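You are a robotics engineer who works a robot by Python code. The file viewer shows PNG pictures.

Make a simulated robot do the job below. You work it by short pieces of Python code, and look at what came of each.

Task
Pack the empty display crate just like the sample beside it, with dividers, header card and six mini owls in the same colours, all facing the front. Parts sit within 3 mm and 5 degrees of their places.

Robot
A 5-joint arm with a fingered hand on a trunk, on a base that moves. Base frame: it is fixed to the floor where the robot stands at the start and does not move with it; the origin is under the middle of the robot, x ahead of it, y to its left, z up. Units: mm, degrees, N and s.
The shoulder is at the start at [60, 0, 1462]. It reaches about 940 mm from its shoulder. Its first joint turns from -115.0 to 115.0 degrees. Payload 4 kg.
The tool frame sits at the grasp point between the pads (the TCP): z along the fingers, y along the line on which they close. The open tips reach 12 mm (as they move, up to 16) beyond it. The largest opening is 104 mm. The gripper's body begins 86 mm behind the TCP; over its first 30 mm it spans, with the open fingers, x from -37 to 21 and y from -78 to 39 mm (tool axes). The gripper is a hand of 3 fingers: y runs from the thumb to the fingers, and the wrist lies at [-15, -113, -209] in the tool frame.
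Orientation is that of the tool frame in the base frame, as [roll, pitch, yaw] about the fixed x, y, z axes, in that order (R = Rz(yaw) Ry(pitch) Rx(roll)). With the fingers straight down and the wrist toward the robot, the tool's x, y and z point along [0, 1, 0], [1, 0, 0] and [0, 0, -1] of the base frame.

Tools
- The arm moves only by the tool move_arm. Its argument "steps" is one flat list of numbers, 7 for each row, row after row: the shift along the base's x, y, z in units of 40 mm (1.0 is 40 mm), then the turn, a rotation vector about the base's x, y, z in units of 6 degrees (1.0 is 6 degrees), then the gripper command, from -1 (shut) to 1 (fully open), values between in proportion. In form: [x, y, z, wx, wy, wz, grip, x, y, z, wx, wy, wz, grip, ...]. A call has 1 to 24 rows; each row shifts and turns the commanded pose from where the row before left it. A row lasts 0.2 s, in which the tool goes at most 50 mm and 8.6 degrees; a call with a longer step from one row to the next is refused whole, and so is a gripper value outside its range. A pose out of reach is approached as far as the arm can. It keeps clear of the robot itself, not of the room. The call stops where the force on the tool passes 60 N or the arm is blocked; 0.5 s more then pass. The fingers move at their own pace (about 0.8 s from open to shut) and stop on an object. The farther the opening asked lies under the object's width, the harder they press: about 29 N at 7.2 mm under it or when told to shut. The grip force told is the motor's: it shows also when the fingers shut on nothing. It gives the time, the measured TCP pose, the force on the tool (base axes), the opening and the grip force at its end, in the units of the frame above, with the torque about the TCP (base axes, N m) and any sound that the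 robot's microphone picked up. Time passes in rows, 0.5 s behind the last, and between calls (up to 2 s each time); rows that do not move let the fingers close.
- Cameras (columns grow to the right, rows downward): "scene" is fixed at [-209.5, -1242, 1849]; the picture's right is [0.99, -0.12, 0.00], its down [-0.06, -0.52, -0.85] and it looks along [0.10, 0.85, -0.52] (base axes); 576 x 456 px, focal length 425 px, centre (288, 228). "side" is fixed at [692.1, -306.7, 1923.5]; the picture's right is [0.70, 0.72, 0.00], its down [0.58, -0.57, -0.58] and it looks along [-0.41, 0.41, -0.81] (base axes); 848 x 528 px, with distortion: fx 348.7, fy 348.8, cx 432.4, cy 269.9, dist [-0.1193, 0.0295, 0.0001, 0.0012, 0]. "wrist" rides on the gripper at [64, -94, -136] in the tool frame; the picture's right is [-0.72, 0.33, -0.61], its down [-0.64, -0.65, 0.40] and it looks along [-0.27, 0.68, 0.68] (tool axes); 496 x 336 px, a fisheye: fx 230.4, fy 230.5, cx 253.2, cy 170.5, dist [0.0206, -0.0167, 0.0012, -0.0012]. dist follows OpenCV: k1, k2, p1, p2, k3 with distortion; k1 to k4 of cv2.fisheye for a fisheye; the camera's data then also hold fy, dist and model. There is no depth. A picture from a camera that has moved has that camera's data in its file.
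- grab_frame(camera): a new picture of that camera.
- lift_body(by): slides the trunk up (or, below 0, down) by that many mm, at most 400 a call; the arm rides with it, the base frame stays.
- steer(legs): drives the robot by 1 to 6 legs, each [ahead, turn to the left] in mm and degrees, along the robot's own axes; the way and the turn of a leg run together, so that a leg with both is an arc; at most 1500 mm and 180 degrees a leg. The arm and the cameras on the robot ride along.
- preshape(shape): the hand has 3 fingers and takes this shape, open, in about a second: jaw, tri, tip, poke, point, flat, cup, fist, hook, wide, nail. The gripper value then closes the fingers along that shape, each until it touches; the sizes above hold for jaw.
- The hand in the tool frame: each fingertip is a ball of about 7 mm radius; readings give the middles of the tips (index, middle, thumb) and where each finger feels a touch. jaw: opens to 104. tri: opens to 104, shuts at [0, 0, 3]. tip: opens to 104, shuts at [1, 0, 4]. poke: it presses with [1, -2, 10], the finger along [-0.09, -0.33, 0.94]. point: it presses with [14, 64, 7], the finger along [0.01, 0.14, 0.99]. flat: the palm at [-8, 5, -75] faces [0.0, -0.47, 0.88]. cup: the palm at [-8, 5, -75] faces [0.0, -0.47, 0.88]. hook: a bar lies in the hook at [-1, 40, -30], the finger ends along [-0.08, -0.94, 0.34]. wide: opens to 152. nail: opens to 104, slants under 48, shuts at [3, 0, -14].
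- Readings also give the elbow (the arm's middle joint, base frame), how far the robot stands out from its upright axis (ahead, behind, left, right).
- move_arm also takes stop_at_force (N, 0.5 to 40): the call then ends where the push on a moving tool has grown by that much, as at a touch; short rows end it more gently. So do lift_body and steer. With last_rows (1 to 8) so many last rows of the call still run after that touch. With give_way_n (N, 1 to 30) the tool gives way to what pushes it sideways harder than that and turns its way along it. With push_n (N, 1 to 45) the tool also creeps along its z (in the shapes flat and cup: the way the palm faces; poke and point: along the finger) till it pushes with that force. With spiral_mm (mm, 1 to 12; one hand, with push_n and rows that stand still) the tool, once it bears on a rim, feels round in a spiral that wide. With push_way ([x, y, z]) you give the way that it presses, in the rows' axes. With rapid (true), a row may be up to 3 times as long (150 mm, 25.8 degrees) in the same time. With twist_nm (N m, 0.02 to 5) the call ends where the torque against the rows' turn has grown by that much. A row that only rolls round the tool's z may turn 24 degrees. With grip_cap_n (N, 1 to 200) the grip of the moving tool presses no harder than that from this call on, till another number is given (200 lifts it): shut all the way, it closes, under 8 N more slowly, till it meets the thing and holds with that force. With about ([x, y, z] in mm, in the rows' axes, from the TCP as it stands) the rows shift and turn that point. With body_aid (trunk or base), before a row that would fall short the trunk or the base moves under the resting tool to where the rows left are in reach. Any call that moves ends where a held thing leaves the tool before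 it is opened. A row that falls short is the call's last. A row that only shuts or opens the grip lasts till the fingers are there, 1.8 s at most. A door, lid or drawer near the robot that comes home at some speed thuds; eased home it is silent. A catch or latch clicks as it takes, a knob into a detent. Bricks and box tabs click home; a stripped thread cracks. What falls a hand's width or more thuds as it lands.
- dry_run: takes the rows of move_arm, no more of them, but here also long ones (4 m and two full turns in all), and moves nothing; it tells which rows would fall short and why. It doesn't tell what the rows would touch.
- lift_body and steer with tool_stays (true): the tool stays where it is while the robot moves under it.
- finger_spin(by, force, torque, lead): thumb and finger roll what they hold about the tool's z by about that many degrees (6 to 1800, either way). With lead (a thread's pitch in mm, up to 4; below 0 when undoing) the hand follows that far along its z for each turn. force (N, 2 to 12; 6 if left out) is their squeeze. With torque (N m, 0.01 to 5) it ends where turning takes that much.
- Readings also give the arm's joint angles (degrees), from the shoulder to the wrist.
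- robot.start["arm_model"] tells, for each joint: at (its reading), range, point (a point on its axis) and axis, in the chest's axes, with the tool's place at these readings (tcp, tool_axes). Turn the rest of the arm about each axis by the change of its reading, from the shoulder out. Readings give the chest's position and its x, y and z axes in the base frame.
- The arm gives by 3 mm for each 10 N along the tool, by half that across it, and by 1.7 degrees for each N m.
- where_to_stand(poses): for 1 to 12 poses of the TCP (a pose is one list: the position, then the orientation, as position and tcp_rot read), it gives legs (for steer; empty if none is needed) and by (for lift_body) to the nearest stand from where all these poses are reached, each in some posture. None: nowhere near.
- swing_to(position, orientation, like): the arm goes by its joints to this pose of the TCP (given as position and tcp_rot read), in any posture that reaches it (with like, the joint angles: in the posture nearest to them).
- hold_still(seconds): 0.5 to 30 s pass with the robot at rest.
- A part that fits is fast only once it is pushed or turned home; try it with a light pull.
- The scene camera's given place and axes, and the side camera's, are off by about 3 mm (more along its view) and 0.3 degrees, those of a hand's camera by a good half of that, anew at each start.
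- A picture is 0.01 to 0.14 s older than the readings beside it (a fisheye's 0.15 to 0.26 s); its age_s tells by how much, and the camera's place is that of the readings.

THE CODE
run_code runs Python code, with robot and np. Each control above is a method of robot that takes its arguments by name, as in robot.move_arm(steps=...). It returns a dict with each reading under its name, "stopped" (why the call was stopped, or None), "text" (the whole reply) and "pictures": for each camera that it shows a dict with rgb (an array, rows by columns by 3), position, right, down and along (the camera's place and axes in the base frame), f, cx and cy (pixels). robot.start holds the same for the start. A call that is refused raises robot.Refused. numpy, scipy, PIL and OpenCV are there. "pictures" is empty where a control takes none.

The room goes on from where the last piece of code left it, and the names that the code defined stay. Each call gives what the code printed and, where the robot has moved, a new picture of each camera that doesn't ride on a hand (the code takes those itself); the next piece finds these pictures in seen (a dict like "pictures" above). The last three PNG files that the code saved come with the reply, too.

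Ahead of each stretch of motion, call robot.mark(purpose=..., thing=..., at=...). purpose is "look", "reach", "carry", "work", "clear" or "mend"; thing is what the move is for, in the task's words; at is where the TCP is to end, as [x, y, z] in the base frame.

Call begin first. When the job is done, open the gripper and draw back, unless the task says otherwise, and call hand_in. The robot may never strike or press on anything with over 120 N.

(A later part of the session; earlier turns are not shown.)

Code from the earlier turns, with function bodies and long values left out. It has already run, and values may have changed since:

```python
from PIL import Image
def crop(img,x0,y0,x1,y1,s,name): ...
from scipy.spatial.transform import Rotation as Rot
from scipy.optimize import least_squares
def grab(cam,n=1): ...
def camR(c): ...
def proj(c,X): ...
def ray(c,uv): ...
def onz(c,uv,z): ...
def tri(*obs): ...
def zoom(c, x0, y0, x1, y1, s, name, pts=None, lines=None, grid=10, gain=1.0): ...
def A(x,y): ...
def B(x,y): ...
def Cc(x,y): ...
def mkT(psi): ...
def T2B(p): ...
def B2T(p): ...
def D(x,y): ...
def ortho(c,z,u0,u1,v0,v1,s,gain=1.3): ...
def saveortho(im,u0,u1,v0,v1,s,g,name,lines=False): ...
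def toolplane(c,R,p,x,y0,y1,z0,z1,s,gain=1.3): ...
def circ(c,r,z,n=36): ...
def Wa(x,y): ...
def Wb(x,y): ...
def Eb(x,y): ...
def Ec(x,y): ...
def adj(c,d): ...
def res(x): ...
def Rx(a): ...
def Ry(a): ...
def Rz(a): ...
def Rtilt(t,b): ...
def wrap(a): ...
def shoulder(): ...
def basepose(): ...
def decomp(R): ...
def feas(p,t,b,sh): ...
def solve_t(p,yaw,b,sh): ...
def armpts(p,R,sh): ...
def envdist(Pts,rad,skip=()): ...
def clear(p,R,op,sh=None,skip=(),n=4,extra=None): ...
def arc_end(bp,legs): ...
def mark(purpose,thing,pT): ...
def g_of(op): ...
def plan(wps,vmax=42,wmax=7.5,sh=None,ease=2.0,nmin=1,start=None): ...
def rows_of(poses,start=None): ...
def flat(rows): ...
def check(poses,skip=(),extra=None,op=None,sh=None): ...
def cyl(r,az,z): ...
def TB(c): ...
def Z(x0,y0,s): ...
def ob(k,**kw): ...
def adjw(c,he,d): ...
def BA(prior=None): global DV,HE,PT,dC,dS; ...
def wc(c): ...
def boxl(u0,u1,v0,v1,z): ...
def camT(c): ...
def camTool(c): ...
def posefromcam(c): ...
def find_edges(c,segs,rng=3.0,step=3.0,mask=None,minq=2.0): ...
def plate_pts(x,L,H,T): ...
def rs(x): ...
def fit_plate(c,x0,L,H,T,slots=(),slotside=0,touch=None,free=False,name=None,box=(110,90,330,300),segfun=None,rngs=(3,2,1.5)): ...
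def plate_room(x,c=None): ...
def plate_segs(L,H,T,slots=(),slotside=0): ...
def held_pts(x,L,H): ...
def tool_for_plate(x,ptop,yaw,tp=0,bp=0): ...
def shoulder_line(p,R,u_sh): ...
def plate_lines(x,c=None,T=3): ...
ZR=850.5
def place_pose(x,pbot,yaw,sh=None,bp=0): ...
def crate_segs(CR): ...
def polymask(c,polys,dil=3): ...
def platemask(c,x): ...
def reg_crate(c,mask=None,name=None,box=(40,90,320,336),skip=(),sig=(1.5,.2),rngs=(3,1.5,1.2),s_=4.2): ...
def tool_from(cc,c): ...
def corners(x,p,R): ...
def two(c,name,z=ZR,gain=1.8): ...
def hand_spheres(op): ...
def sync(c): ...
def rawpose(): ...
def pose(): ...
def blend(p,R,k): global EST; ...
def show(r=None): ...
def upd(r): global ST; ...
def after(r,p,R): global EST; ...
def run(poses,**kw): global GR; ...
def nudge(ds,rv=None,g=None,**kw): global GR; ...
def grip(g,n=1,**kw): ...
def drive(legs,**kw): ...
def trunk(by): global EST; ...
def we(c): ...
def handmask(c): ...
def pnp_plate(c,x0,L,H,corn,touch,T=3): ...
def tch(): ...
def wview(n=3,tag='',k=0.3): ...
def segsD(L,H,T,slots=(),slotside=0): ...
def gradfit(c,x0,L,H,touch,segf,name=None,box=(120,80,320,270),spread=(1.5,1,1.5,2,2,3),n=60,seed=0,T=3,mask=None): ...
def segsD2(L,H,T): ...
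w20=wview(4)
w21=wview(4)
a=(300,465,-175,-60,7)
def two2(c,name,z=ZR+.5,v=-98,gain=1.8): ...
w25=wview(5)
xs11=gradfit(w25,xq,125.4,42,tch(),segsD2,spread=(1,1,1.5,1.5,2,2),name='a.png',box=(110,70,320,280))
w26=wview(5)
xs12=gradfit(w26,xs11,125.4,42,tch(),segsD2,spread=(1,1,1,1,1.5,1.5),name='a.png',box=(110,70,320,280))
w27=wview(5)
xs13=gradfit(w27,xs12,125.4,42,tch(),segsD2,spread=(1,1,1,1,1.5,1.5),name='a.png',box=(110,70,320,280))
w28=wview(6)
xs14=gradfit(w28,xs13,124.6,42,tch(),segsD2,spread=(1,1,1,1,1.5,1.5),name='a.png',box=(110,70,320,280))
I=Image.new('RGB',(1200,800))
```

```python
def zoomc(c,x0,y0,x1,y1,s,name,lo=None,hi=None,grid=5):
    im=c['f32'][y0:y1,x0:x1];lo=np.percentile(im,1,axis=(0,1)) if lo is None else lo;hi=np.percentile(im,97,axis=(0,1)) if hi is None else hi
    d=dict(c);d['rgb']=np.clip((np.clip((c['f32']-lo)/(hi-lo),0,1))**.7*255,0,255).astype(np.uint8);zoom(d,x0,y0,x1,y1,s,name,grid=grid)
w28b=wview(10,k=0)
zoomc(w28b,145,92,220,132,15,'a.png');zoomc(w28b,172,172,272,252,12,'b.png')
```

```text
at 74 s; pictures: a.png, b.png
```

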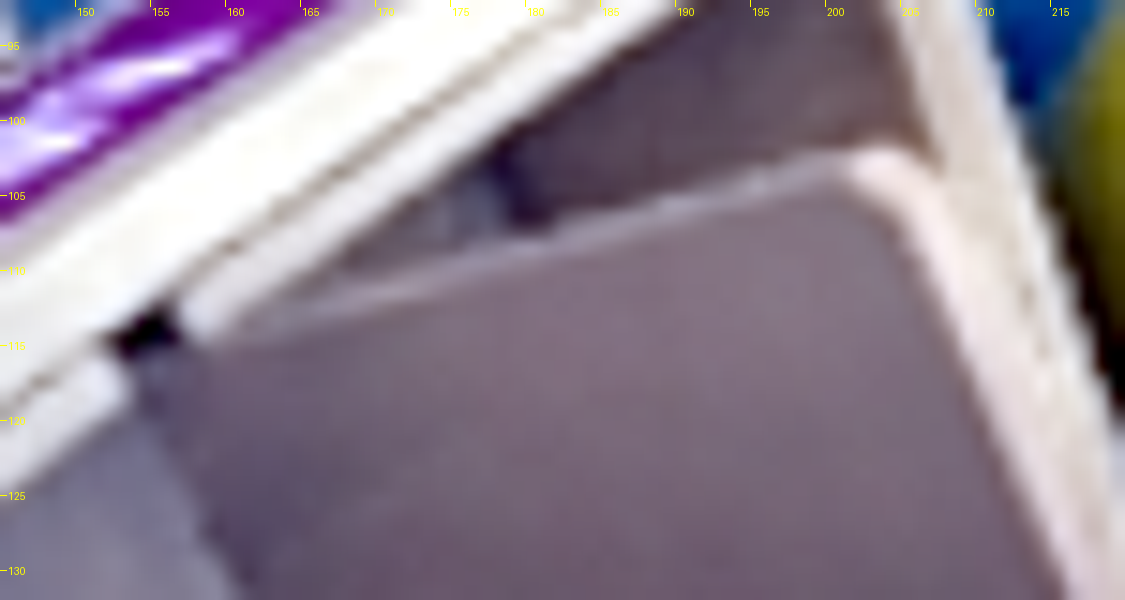

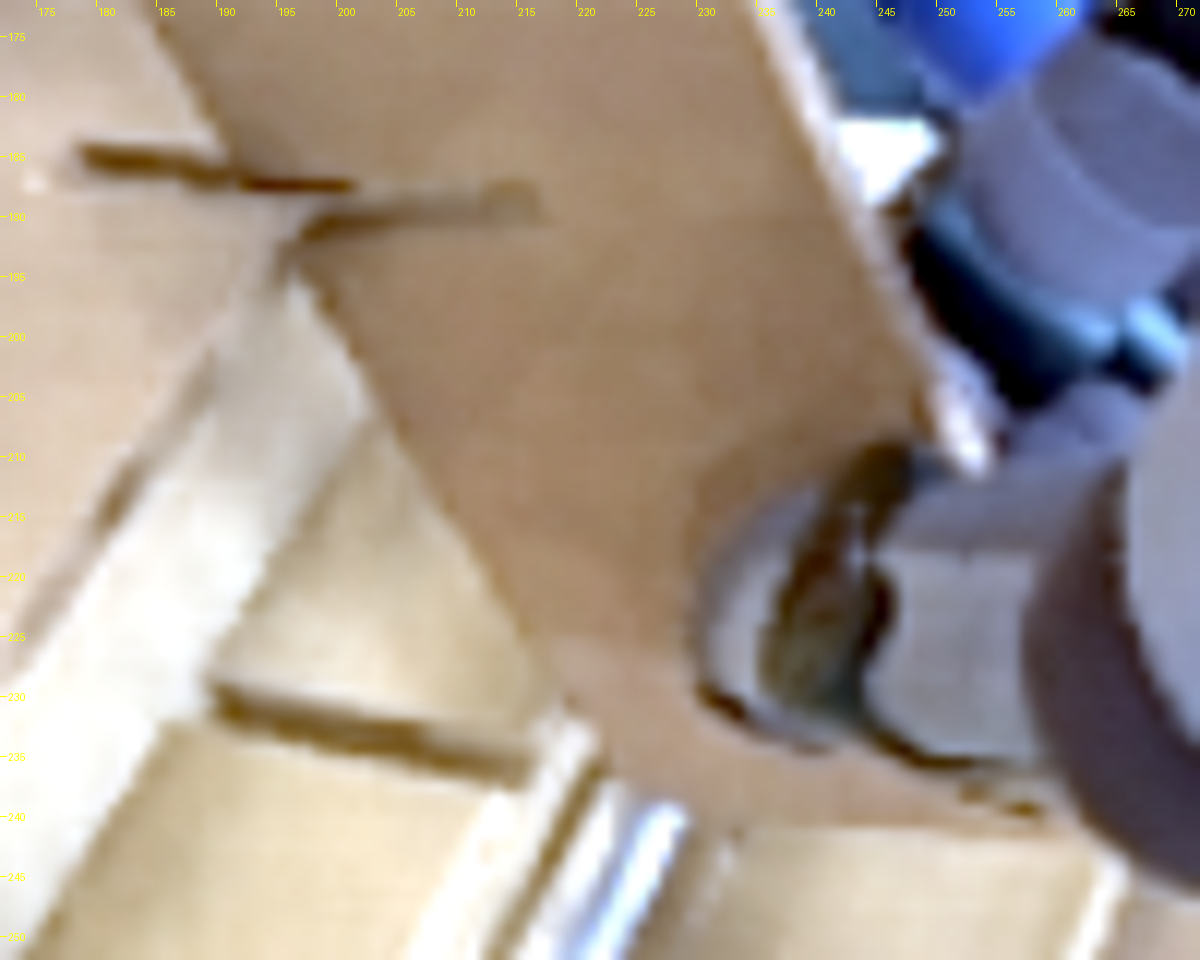

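```python
def linefit(c,x0,L,H,items,touch,T=3):
    ct=camTool(c)
    def rs(x):
        P_=plate_pts(x,L,H,T);r=[]
        for (a,b),pts in items:
            n=np.cross(P_(*a)-ct['position'],P_(*b)-ct['position']);n/=np.linalg.norm(n)
            r+=list(ray(ct,np.array(pts,float))@n*230/.4)
        R=Rot.from_rotvec(np.radians(x[3:6])).as_matrix()
        return np.r_[r,(np.array(touch)-x[:3])@R[:,1]/.3]
    s=least_squares(rs,np.array(x0[:6],float));print('lines',s.x.round(2),'sd',np.sqrt(np.diag(np.linalg.inv(s.jac.T@s.jac))).round(2),s.fun.round(1));return np.r_[s.x,L,H]
Ls=124.6;h=Ls/2
it=[(((-h,-1.5,42),(h,-1.5,42)),[(156,122),(161,131),(183,172),(190.5,184.5),(200,199.5),(210,215.5),(217.5,227.5)]),
 (((-h,-1.5,0),(h,-1.5,0)),[(207,112),(215.7,131),(234.3,173),(242,189),(248,203)]),
 (((h,-1.5,0),(h,-1.5,42)),[(170,112.5),(190,107.4),(200,104.8)]),
 (((-h,-1.5,0),(-h,-1.5,42)),[(228,239.2),(240,240.7),(258,242)])]
xs15=linefit(w28b,xs13,Ls,42,it,[-2,0.3,3])
def reg_pts(c,pts,sig=(1.5,.25)):
    c0=camT(we(c));X=np.array([p for p,u in pts],float);U=np.array([u for p,u in pts],float)
    s=least_squares(lambda d:np.r_[((proj(adj(c0,d),X)-U)/.4).ravel(),d[:3]/sig[0],d[3:]/sig[1]],np.zeros(6));print('reg',s.x.round(2),(s.fun[:-6]*.4).round(1));return adj(c0,s.x)
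def from_ortho(c,z,uv): return proj(we(c),T2B([uv[0],uv[1],z]))
print([from_ortho(w28,852,q).round(1) for q in((315.7,-97.5),(315.7,-160),(444,-96.6),(444,-160.3))])
cc=reg_pts(w28b,[((317.8,-96.3,ZR),from_ortho(w28,852,(315.7,-97.4))),((317.8,-159,ZR),from_ortho(w28,852,(315.7,-160.1))),((444.8,-96.3,ZR),from_ortho(w28,852,(444,-96.6))),((444.8,-159,ZR),from_ortho(w28,852,(444,-160.3)))])
print(corners(xs15,*tool_from(cc,w28b)).round(1),corners(xs15,*w28b['pose']).round(1))
p,R=tool_from(cc,w28b);print(p,np.round(decomp(R@Rot.from_rotvec(np.radians(xs15[3:6])).as_matrix()),2))
```

```text
lines [ 19.94   1.81 -23.84   1.79  30.     1.7 ] sd [0.13 0.41 0.4  0.37 0.3  0.25] [ 0.4  0.9 -1.  -0.7  0.2  0.4  0.1 -0.7  0.2 -0.2  0.8 -0.2  0.7 -0.3
 -0.4 -0.3 -0.5  0.9 -0.2]
[array([154.4, 113.2]), array([ 82.1, 173.5]), array([216.7, 236.7]), array([185.7, 294.8])]
reg [ 2.53  1.21 -1.82  0.03  0.17  0.02] [ 0.2 -0.  -0.   0.2 -0.2  0.1 -0.  -0.3]
[[320.  -96.9 850.1]
 [444.2 -95.5 860.2]
 [316.6 -96.6 892. ]
 [440.8 -95.2 902. ]] [[317.8 -98.2 852. ]
 [442.  -96.9 862.4]
 [314.3 -97.9 893.9]
 [438.5 -96.5 904.3]]
[408.66743871 -96.18046329 888.71920407] [90.61  4.63 -0.5 ]
at 74 s; pictures: none, as the robot has not moved
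```

```python
nudge([[0,-0.2,0],[0,-0.2,0],[0,0,0]],rv=[(-0.7,0),(-0.7,0),(0,0)])
w29=wview(6)
def cmp(ws,box,s,name,gain=1.7):
    W_=(box[2]-box[0])*s;H_=(box[3]-box[1])*s;I=Image.new('RGB',(W_,H_*len(ws)))
    for i,w in enumerate(ws):
        d=dict(w);d['rgb']=np.clip(w['f32']*gain,0,255).astype(np.uint8);zoom(d,*box,s,'t1.png',grid=5);I.paste(Image.open('t1.png'),(0,H_*i))
    import os;os.remove('t1.png');I.save(name)
cmp([w28b,w29],(140,92,220,132),14,'a.png')
two2(we(w29),'b.png',z=852)
```

```text
t 74.5 p [405.9 -98.2 890.7] est [406.3 -98.  890.8] ytb [91.8  33.8   0.75] F [ 0.1 -0.5 -0.1] w 0.0 gf 20.0 stop None
   [[3.7, 6.1, 4.3], [-11.2, 5.5, 2.9], [-0.1, -6.2, 2.7]] [[2.5, 2.1, 3.1], [-11.0, 1.5, 2.8], [-0.5, -1.6, 3.1]] []
at 75 s; pictures: scene, side, a.png, b.png
```

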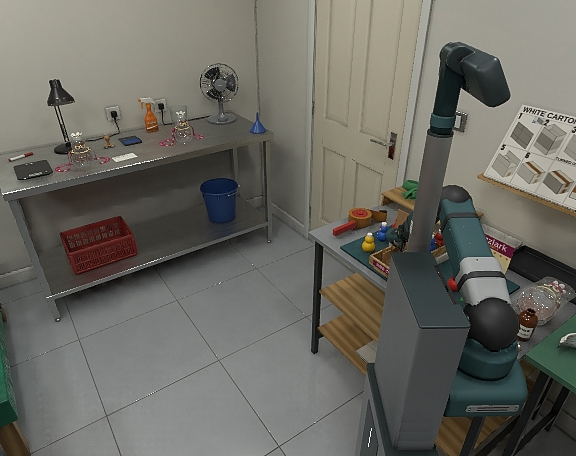

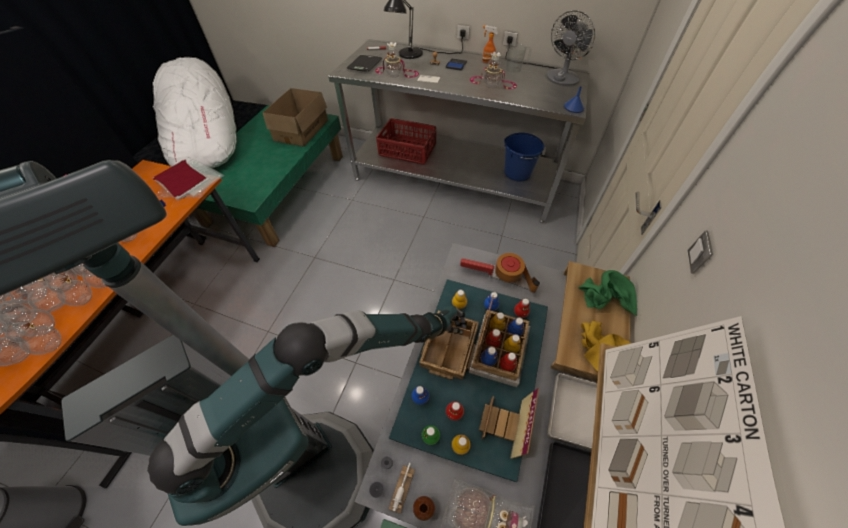

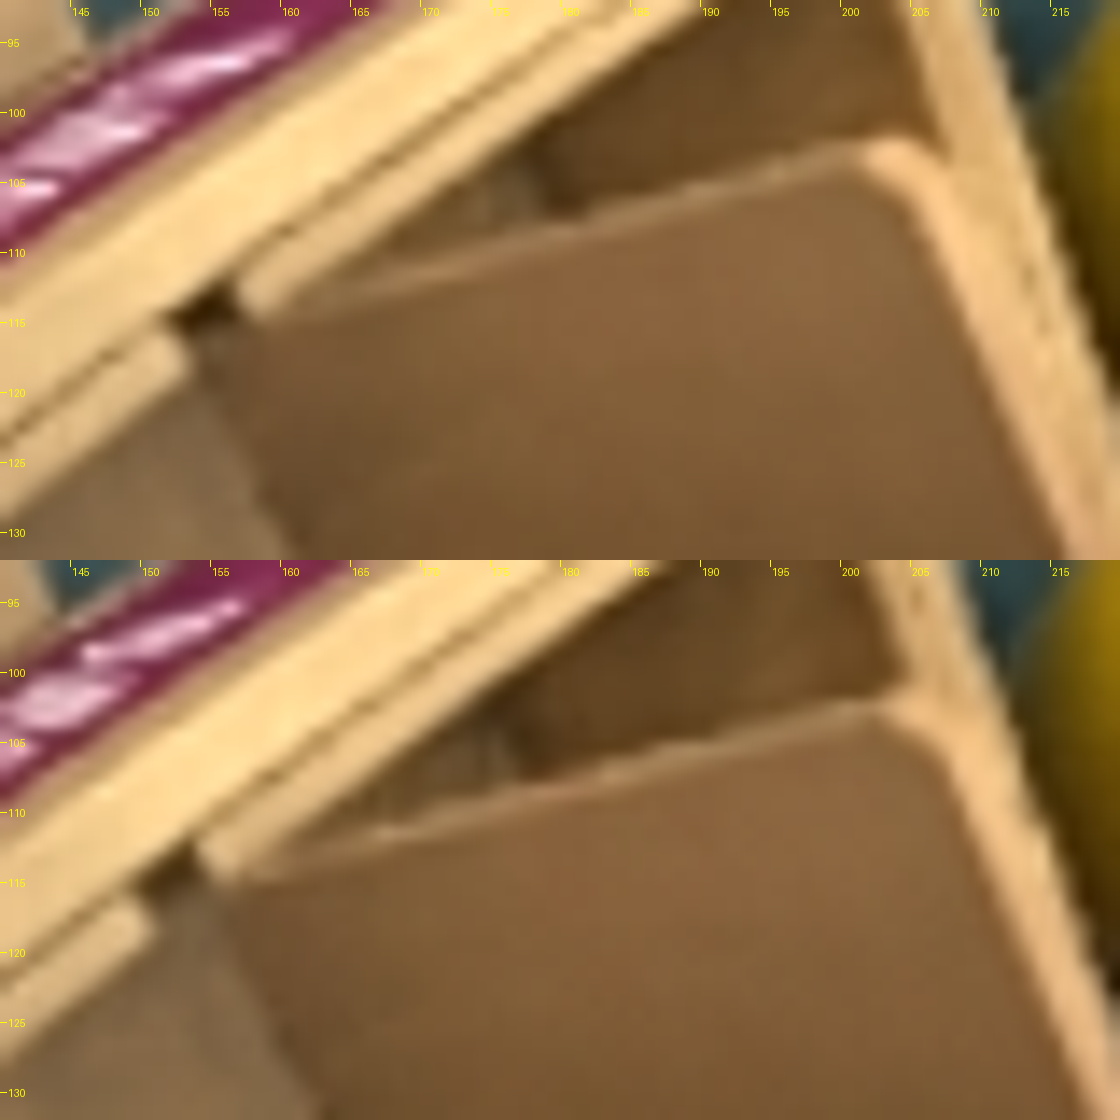

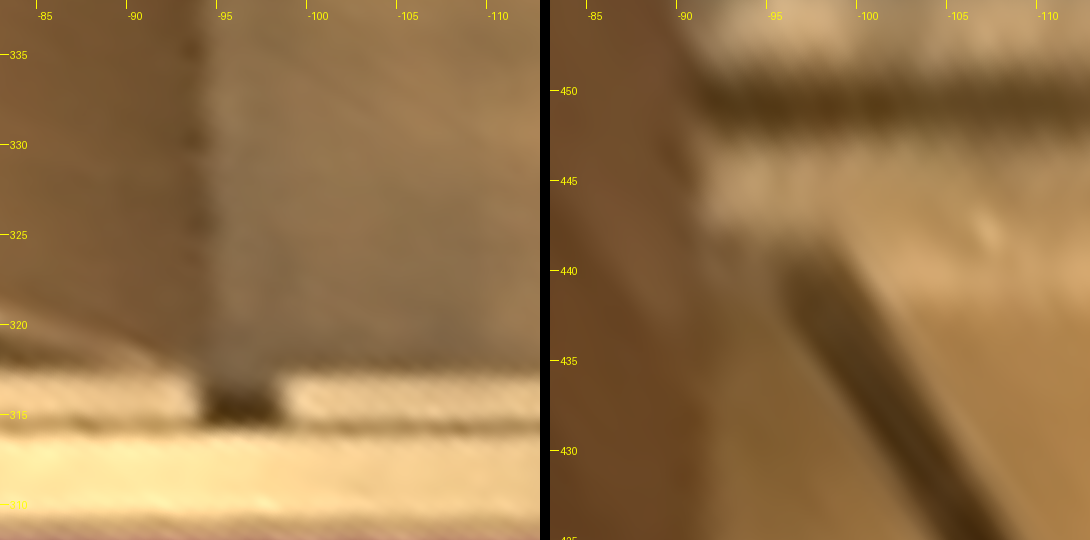

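```python
nudge([[-0.3,0,-1.5],[-0.2,0,-1.5],[0,-1,-0.2],[0,-1,-0.2],[0,0,-1],[0,0.3,-1]])
w30=wview(6)
cmp([w29,w30],(140,92,220,132),14,'a.png')
two2(we(w30),'b.png',z=852)
```

```text
t 76.0 p [ 406.1 -100.8  885.7] est [405.8 -99.8 885.8] ytb [91.7  33.8   0.75] F [1.2 0.3 0.7] w 0.0 gf 19.3 stop None
   [[3.7, 6.1, 4.3], [-11.2, 5.5, 2.9], [-0.1, -6.2, 2.7]] [[3.2, 2.0, 2.7], [-11.1, 2.2, 3.3], [-1.9, -1.3, 3.2]] []
at 76 s; pictures: scene, side, a.png, b.png
```

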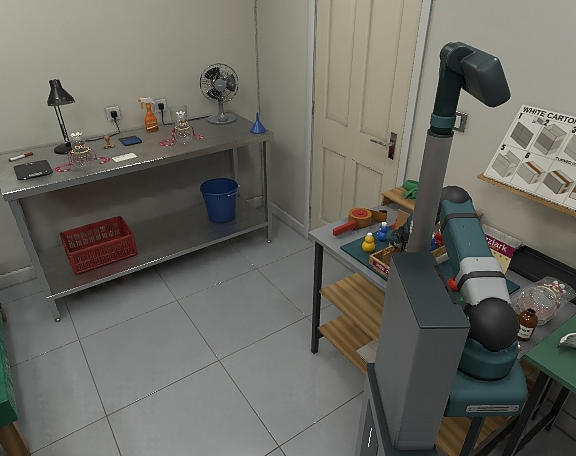

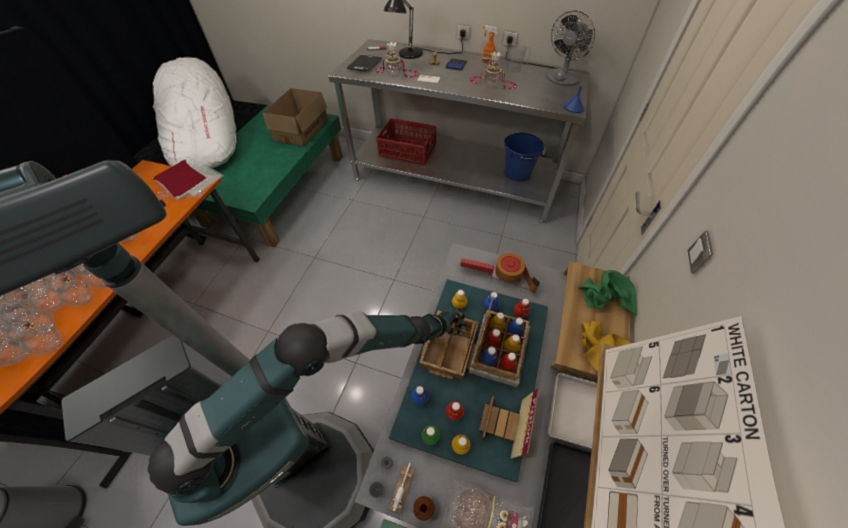

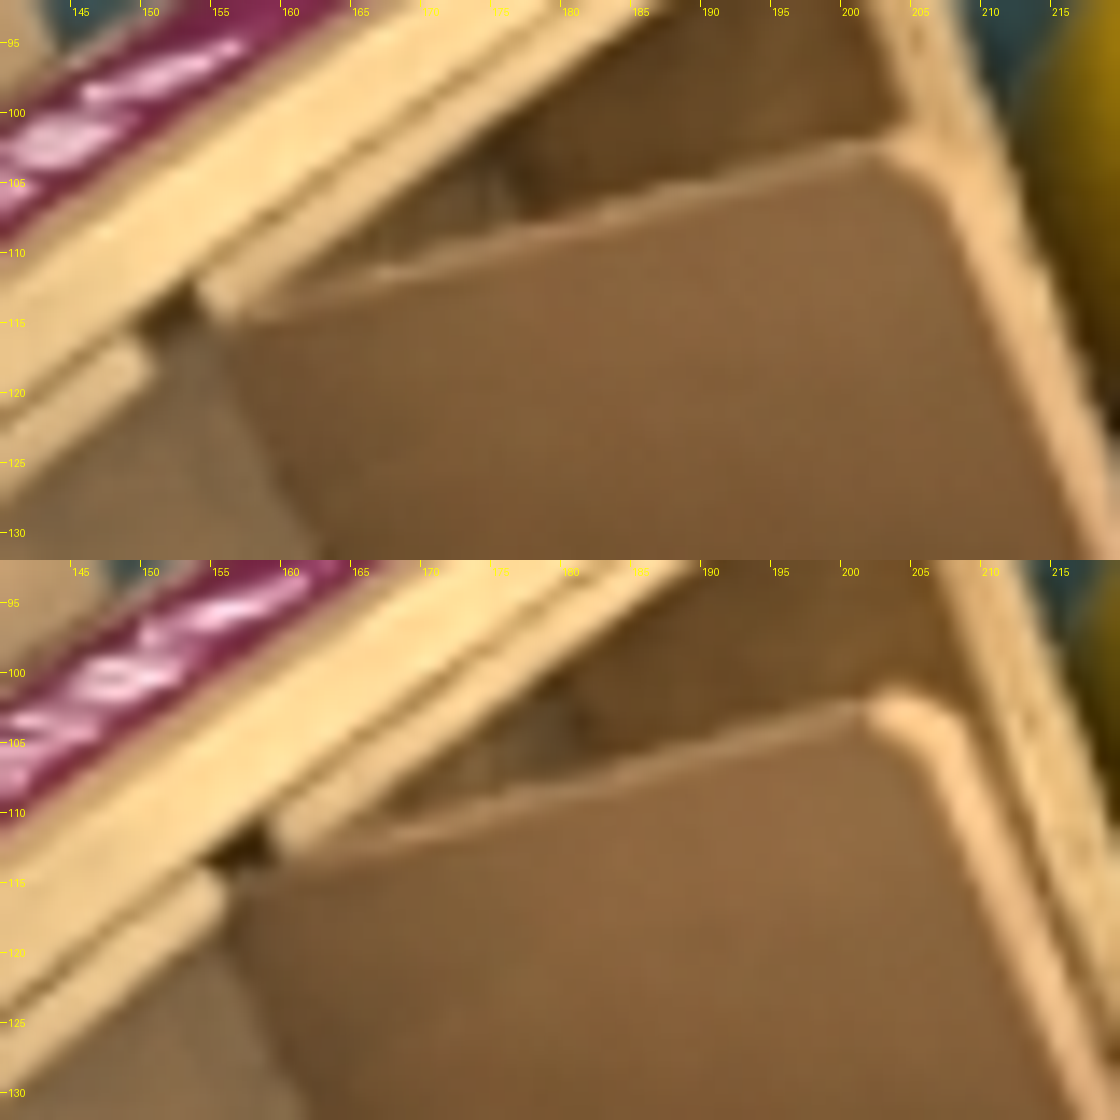

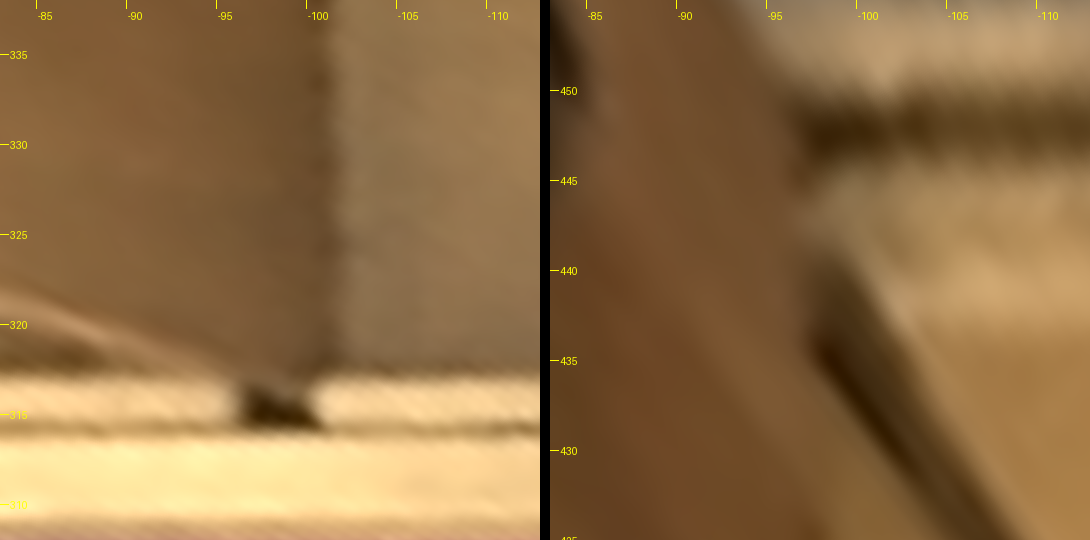

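```python
nudge([[0.2,0.6,-0.5],[0.1,0.7,-0.5],[0.1,0,-1.5],[0.1,0,-2],[0.1,0,-2],[0,0,-1.5]],stop_at_force=3.5)
w31=wview(6)
cmp([w30,w31],(140,92,220,132),14,'a.png')
cmp([w30,w31],(170,175,270,250),8,'c.png',gain=2)
two2(we(w31),'b.png',z=852)
```

```text
t 77.8 p [407.9 -99.1 880.9] est [407.9 -99.1 880.9] ytb [91.7  33.8   0.75] F [ 2.8 -0.5  1.8] w 0.0 gf 20.1 stop stopped in row 6: the force on the tool changed by as much as was asked; the commanded pose now lies on the row's line, as far along as the tool got
   [[3.7, 6.1, 4.3], [-10.3, 7.5, 3.3], [-1.6, -6.3, 2.8]] [[3.1, 1.8, 3.9], [-11.0, 2.3, 2.6], [-1.9, -0.2, 3.0]] ["stopped in row 6: the force on the tool changed by as much as was asked; the commanded pose now lies on the row's line, as far along as the tool got"]
at 78 s; pictures: scene, side, a.png, c.png, b.png
```

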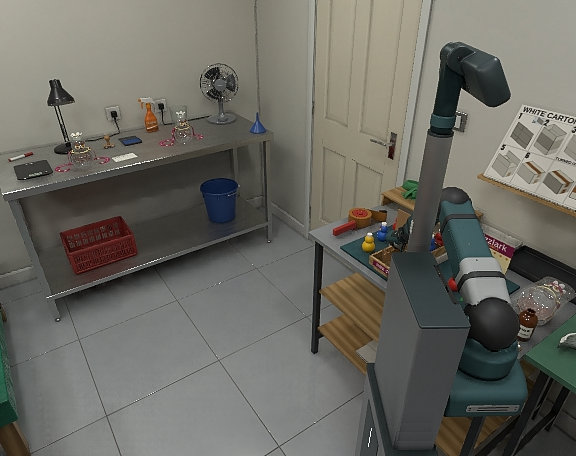

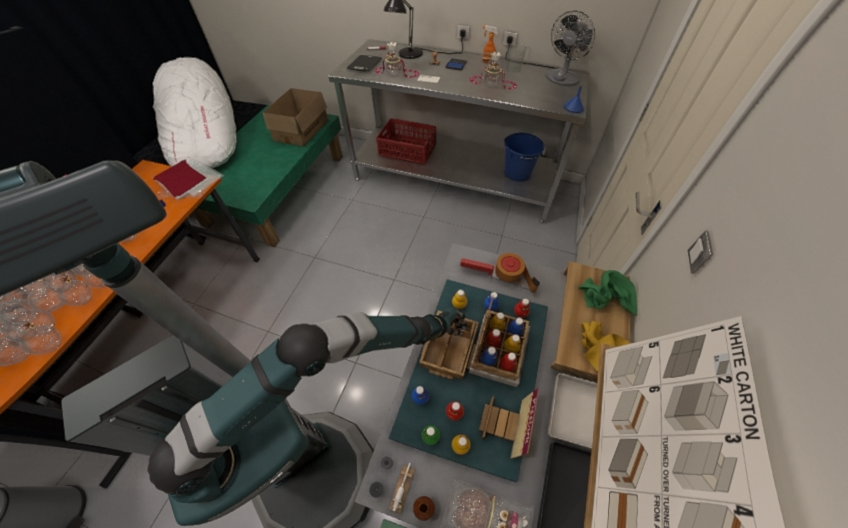

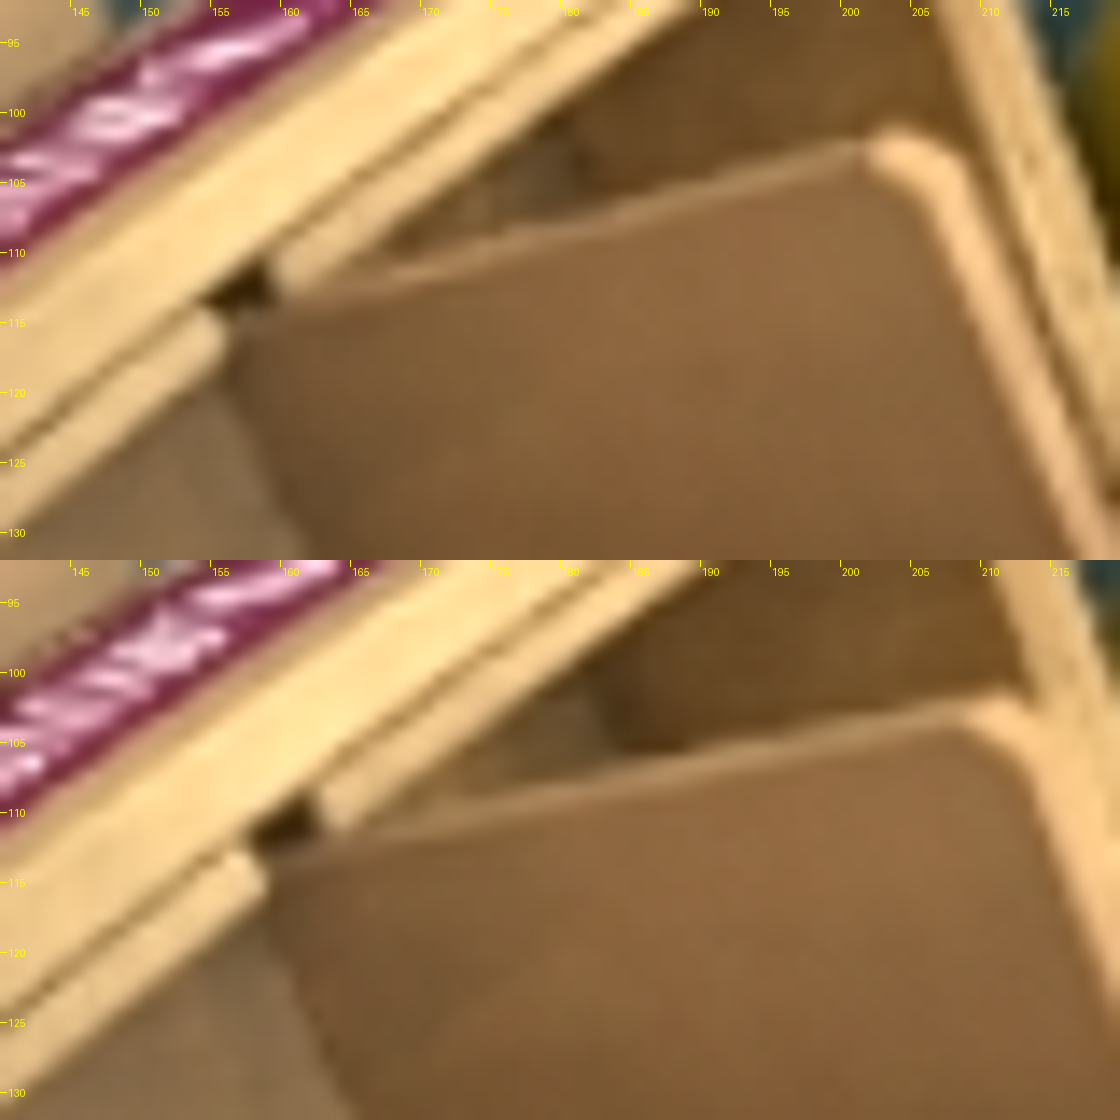

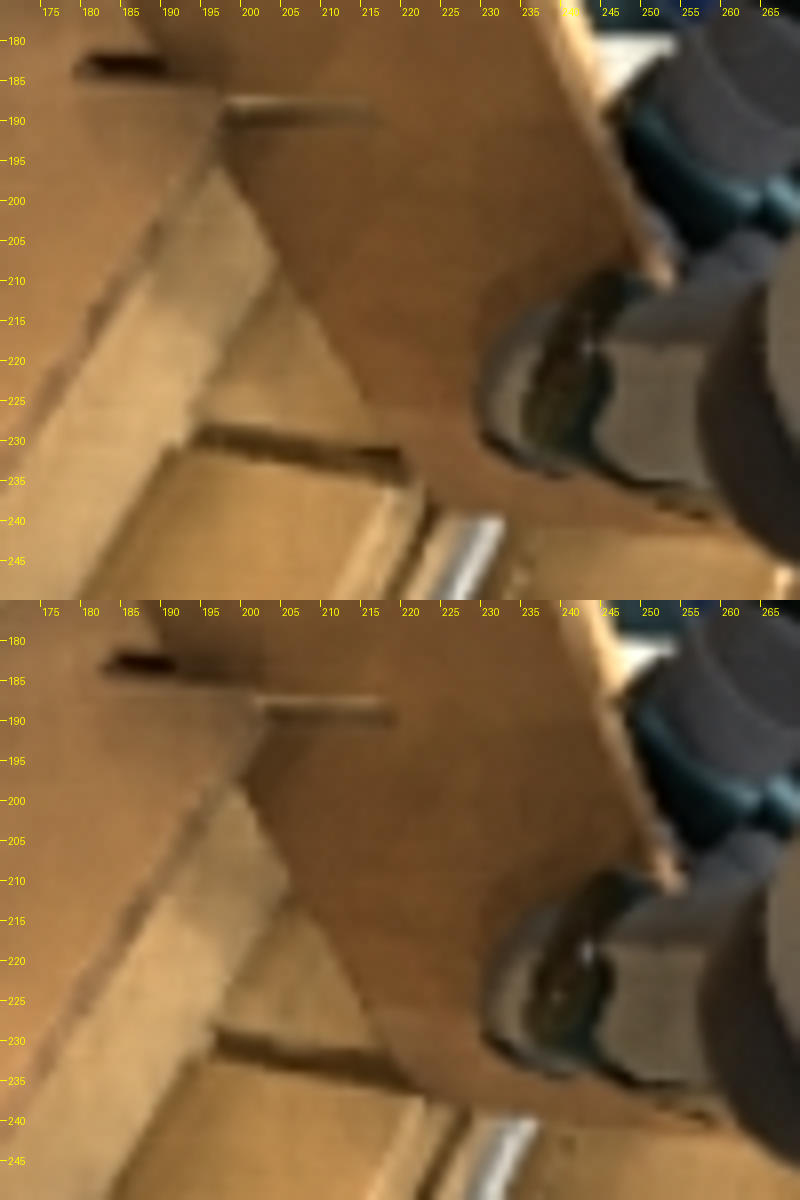

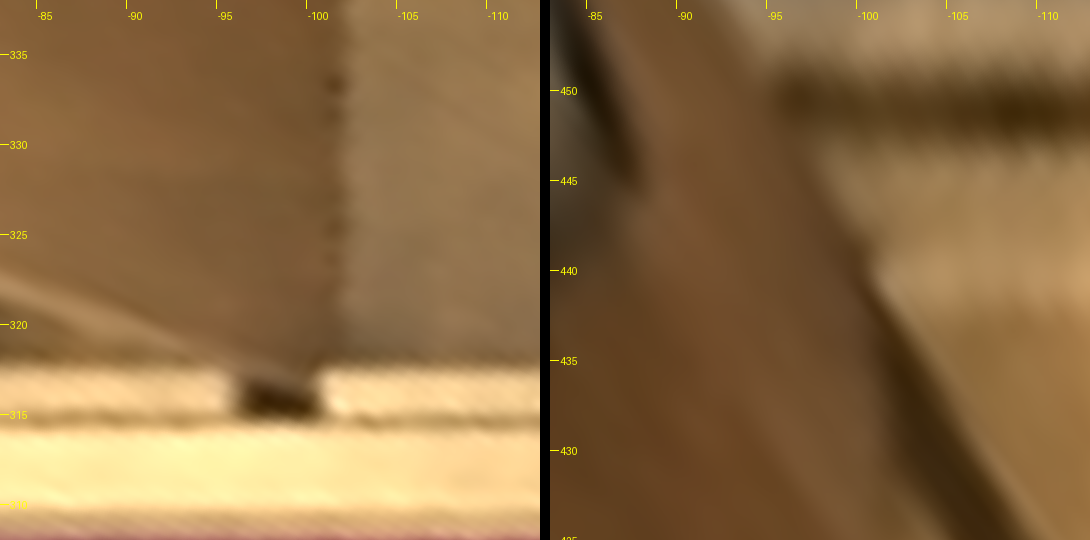

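```python
r=robot.hold_still(seconds=1.5);print(r['text'])
w31b=wview(10,k=0.3)
zoomc(w31b,148,92,223,132,15,'a.png');zoomc(w31b,172,168,272,248,12,'b.png')
a=(300,465,-175,-60,7)
saveortho(ortho(we(w31b),852,*a,gain=1.8),*a,10,'c.png')
```

```text
time_s: 79.3
position: [407.3, 101.5, 880.9]
tcp_rot: [179.1, 33.8, -151.1]
wrist_force: [1.7, 1.7, 1.4]
mean force: [2.5, 1.2, 1.48]
torque: [-0.03, 0.04, -0.01]
gripper_width: 0.0
grip_force: 20.0
shape: jaw
fingertips: [[3.7, 6.1, 4.3], [-10.3, 7.5, 3.3], [-1.6, -6.3, 2.8]]
touch: [[2.8, 2.4, 3.2], [-11.8, 2.5, 3.0], [-1.7, -0.8, 2.5]]
joint angles: [-89.5, 63.4, 0.0, 76.1, 0.0, -8.5, -47.3]
elbow: [341.3, -307.3, 1307.7]
trunk travel left (down, up): [-703.0, 287.0]
robot x, y, heading: [248.8, -621.0, -5.7]
stands out: [286.0, 286.0, 774.0, 326.0]
chest position: [247.1, -618.1, 1190.0]
chest axes: [[0.9945, -0.1051, -0.0002], [0.1051, 0.9945, -0.0003], [0.0002, 0.0003, 1.0]]
at 79 s; pictures: scene, side, a.png, b.png, c.png
```

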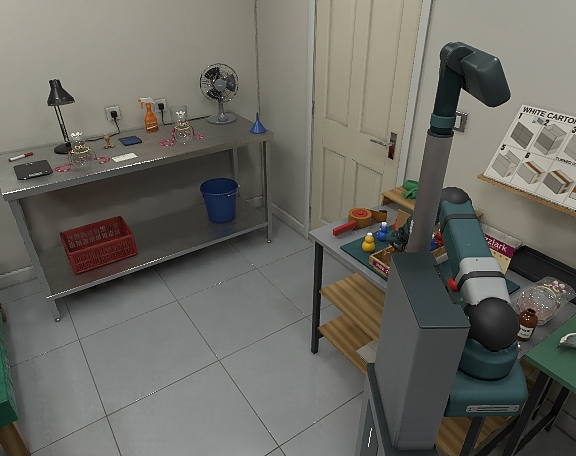

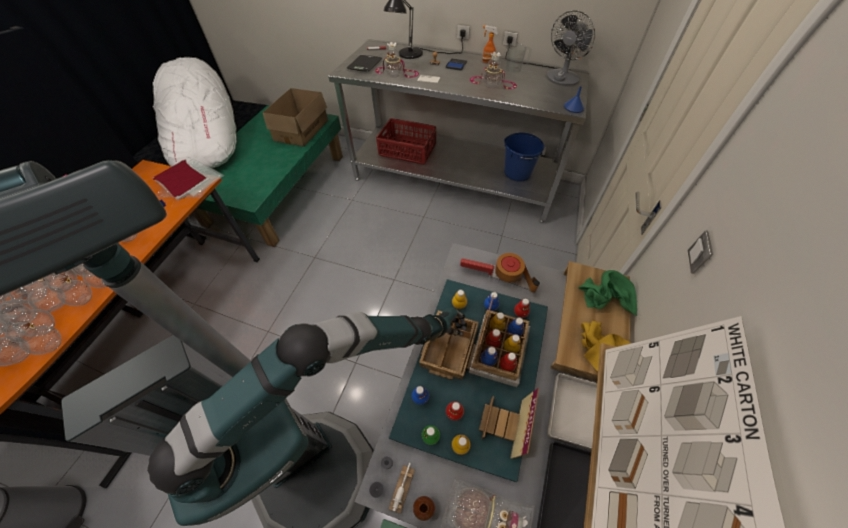

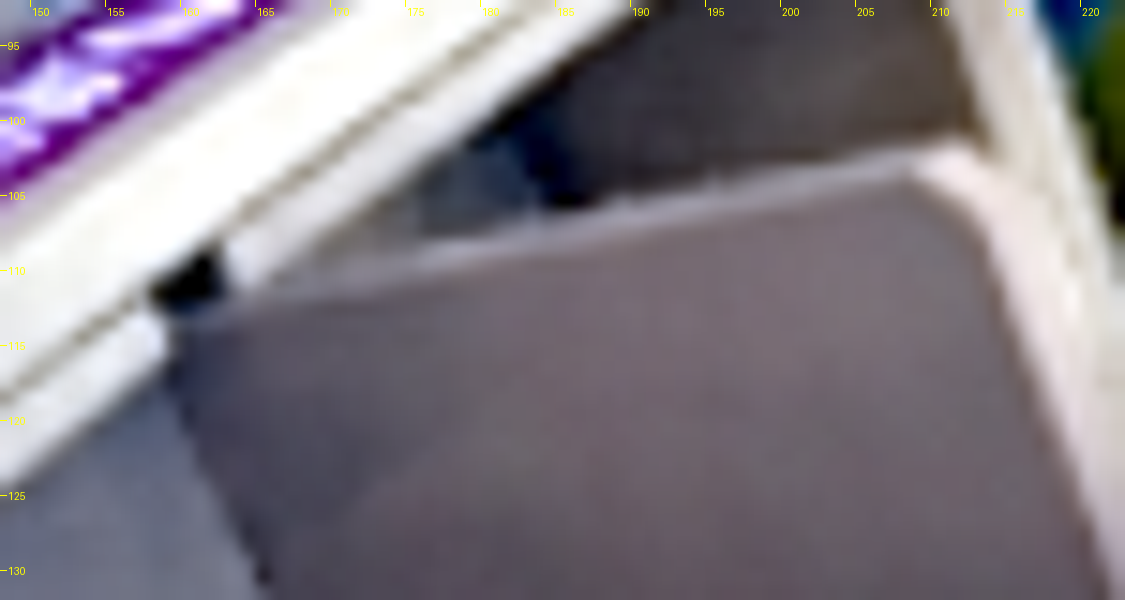

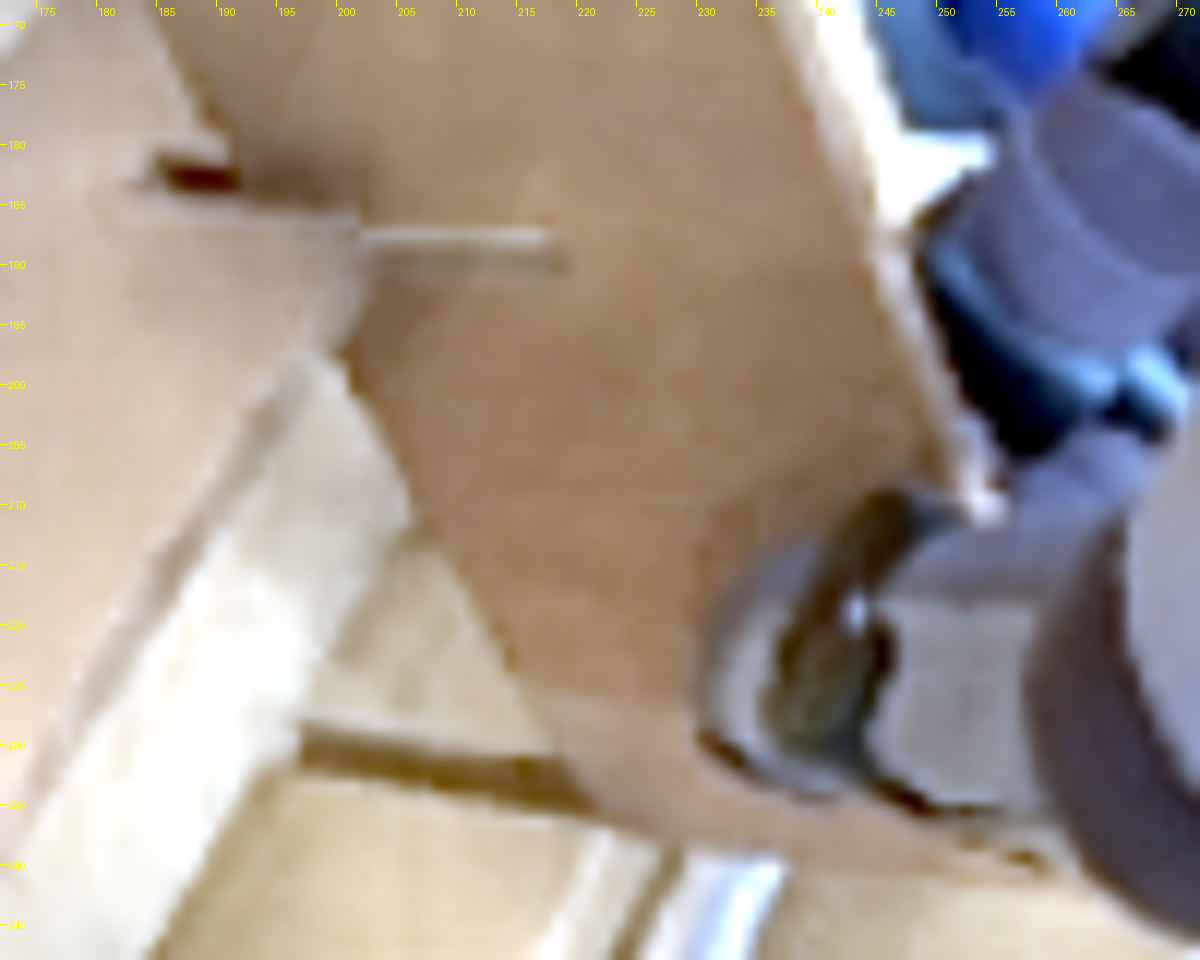

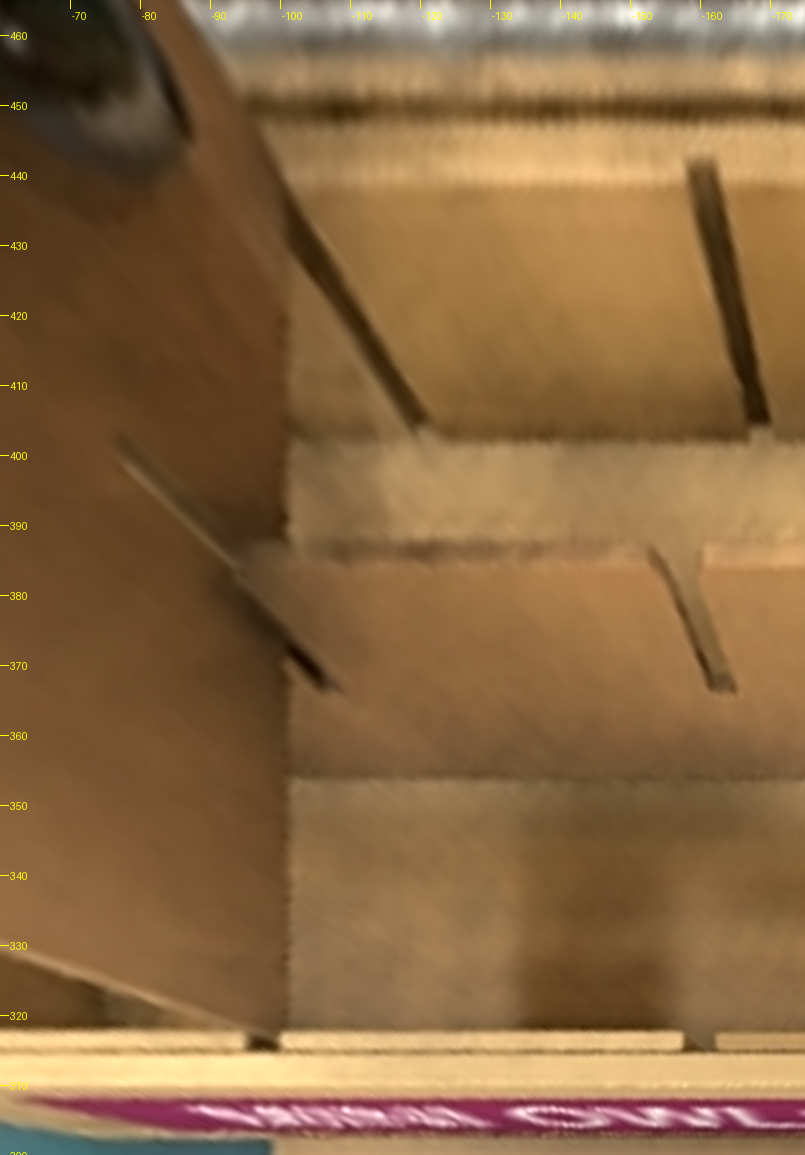

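```python
nudge([[0.7,0,0],[0.7,0,0],[0,0,0],[0,0,0],[0,0,0]])
w32=wview(6)
cmp([w31b,w32],(140,92,220,132),14,'a.png')
cmp([w31b,w32],(170,175,270,250),8,'c.png',gain=2)
two2(we(w32),'b.png',z=852)
```

```text
t 80.9 p [408.3 -99.4 881. ] est [409.2 -98.6 881.4] ytb [91.65 33.7   0.83] F [-1.1  0.6  0.2] w 0.0 gf 20.3 stop None
   [[3.7, 6.1, 4.3], [-10.3, 7.5, 3.3], [-0.6, -5.9, 3.0]] [[3.3, 2.2, 3.0], [-10.5, 2.4, 3.5], [-1.6, -0.6, 3.0]] ['mean force: [-0.1, -0.09, 1.1]']
at 81 s; pictures: scene, side, a.png, c.png, b.png
```

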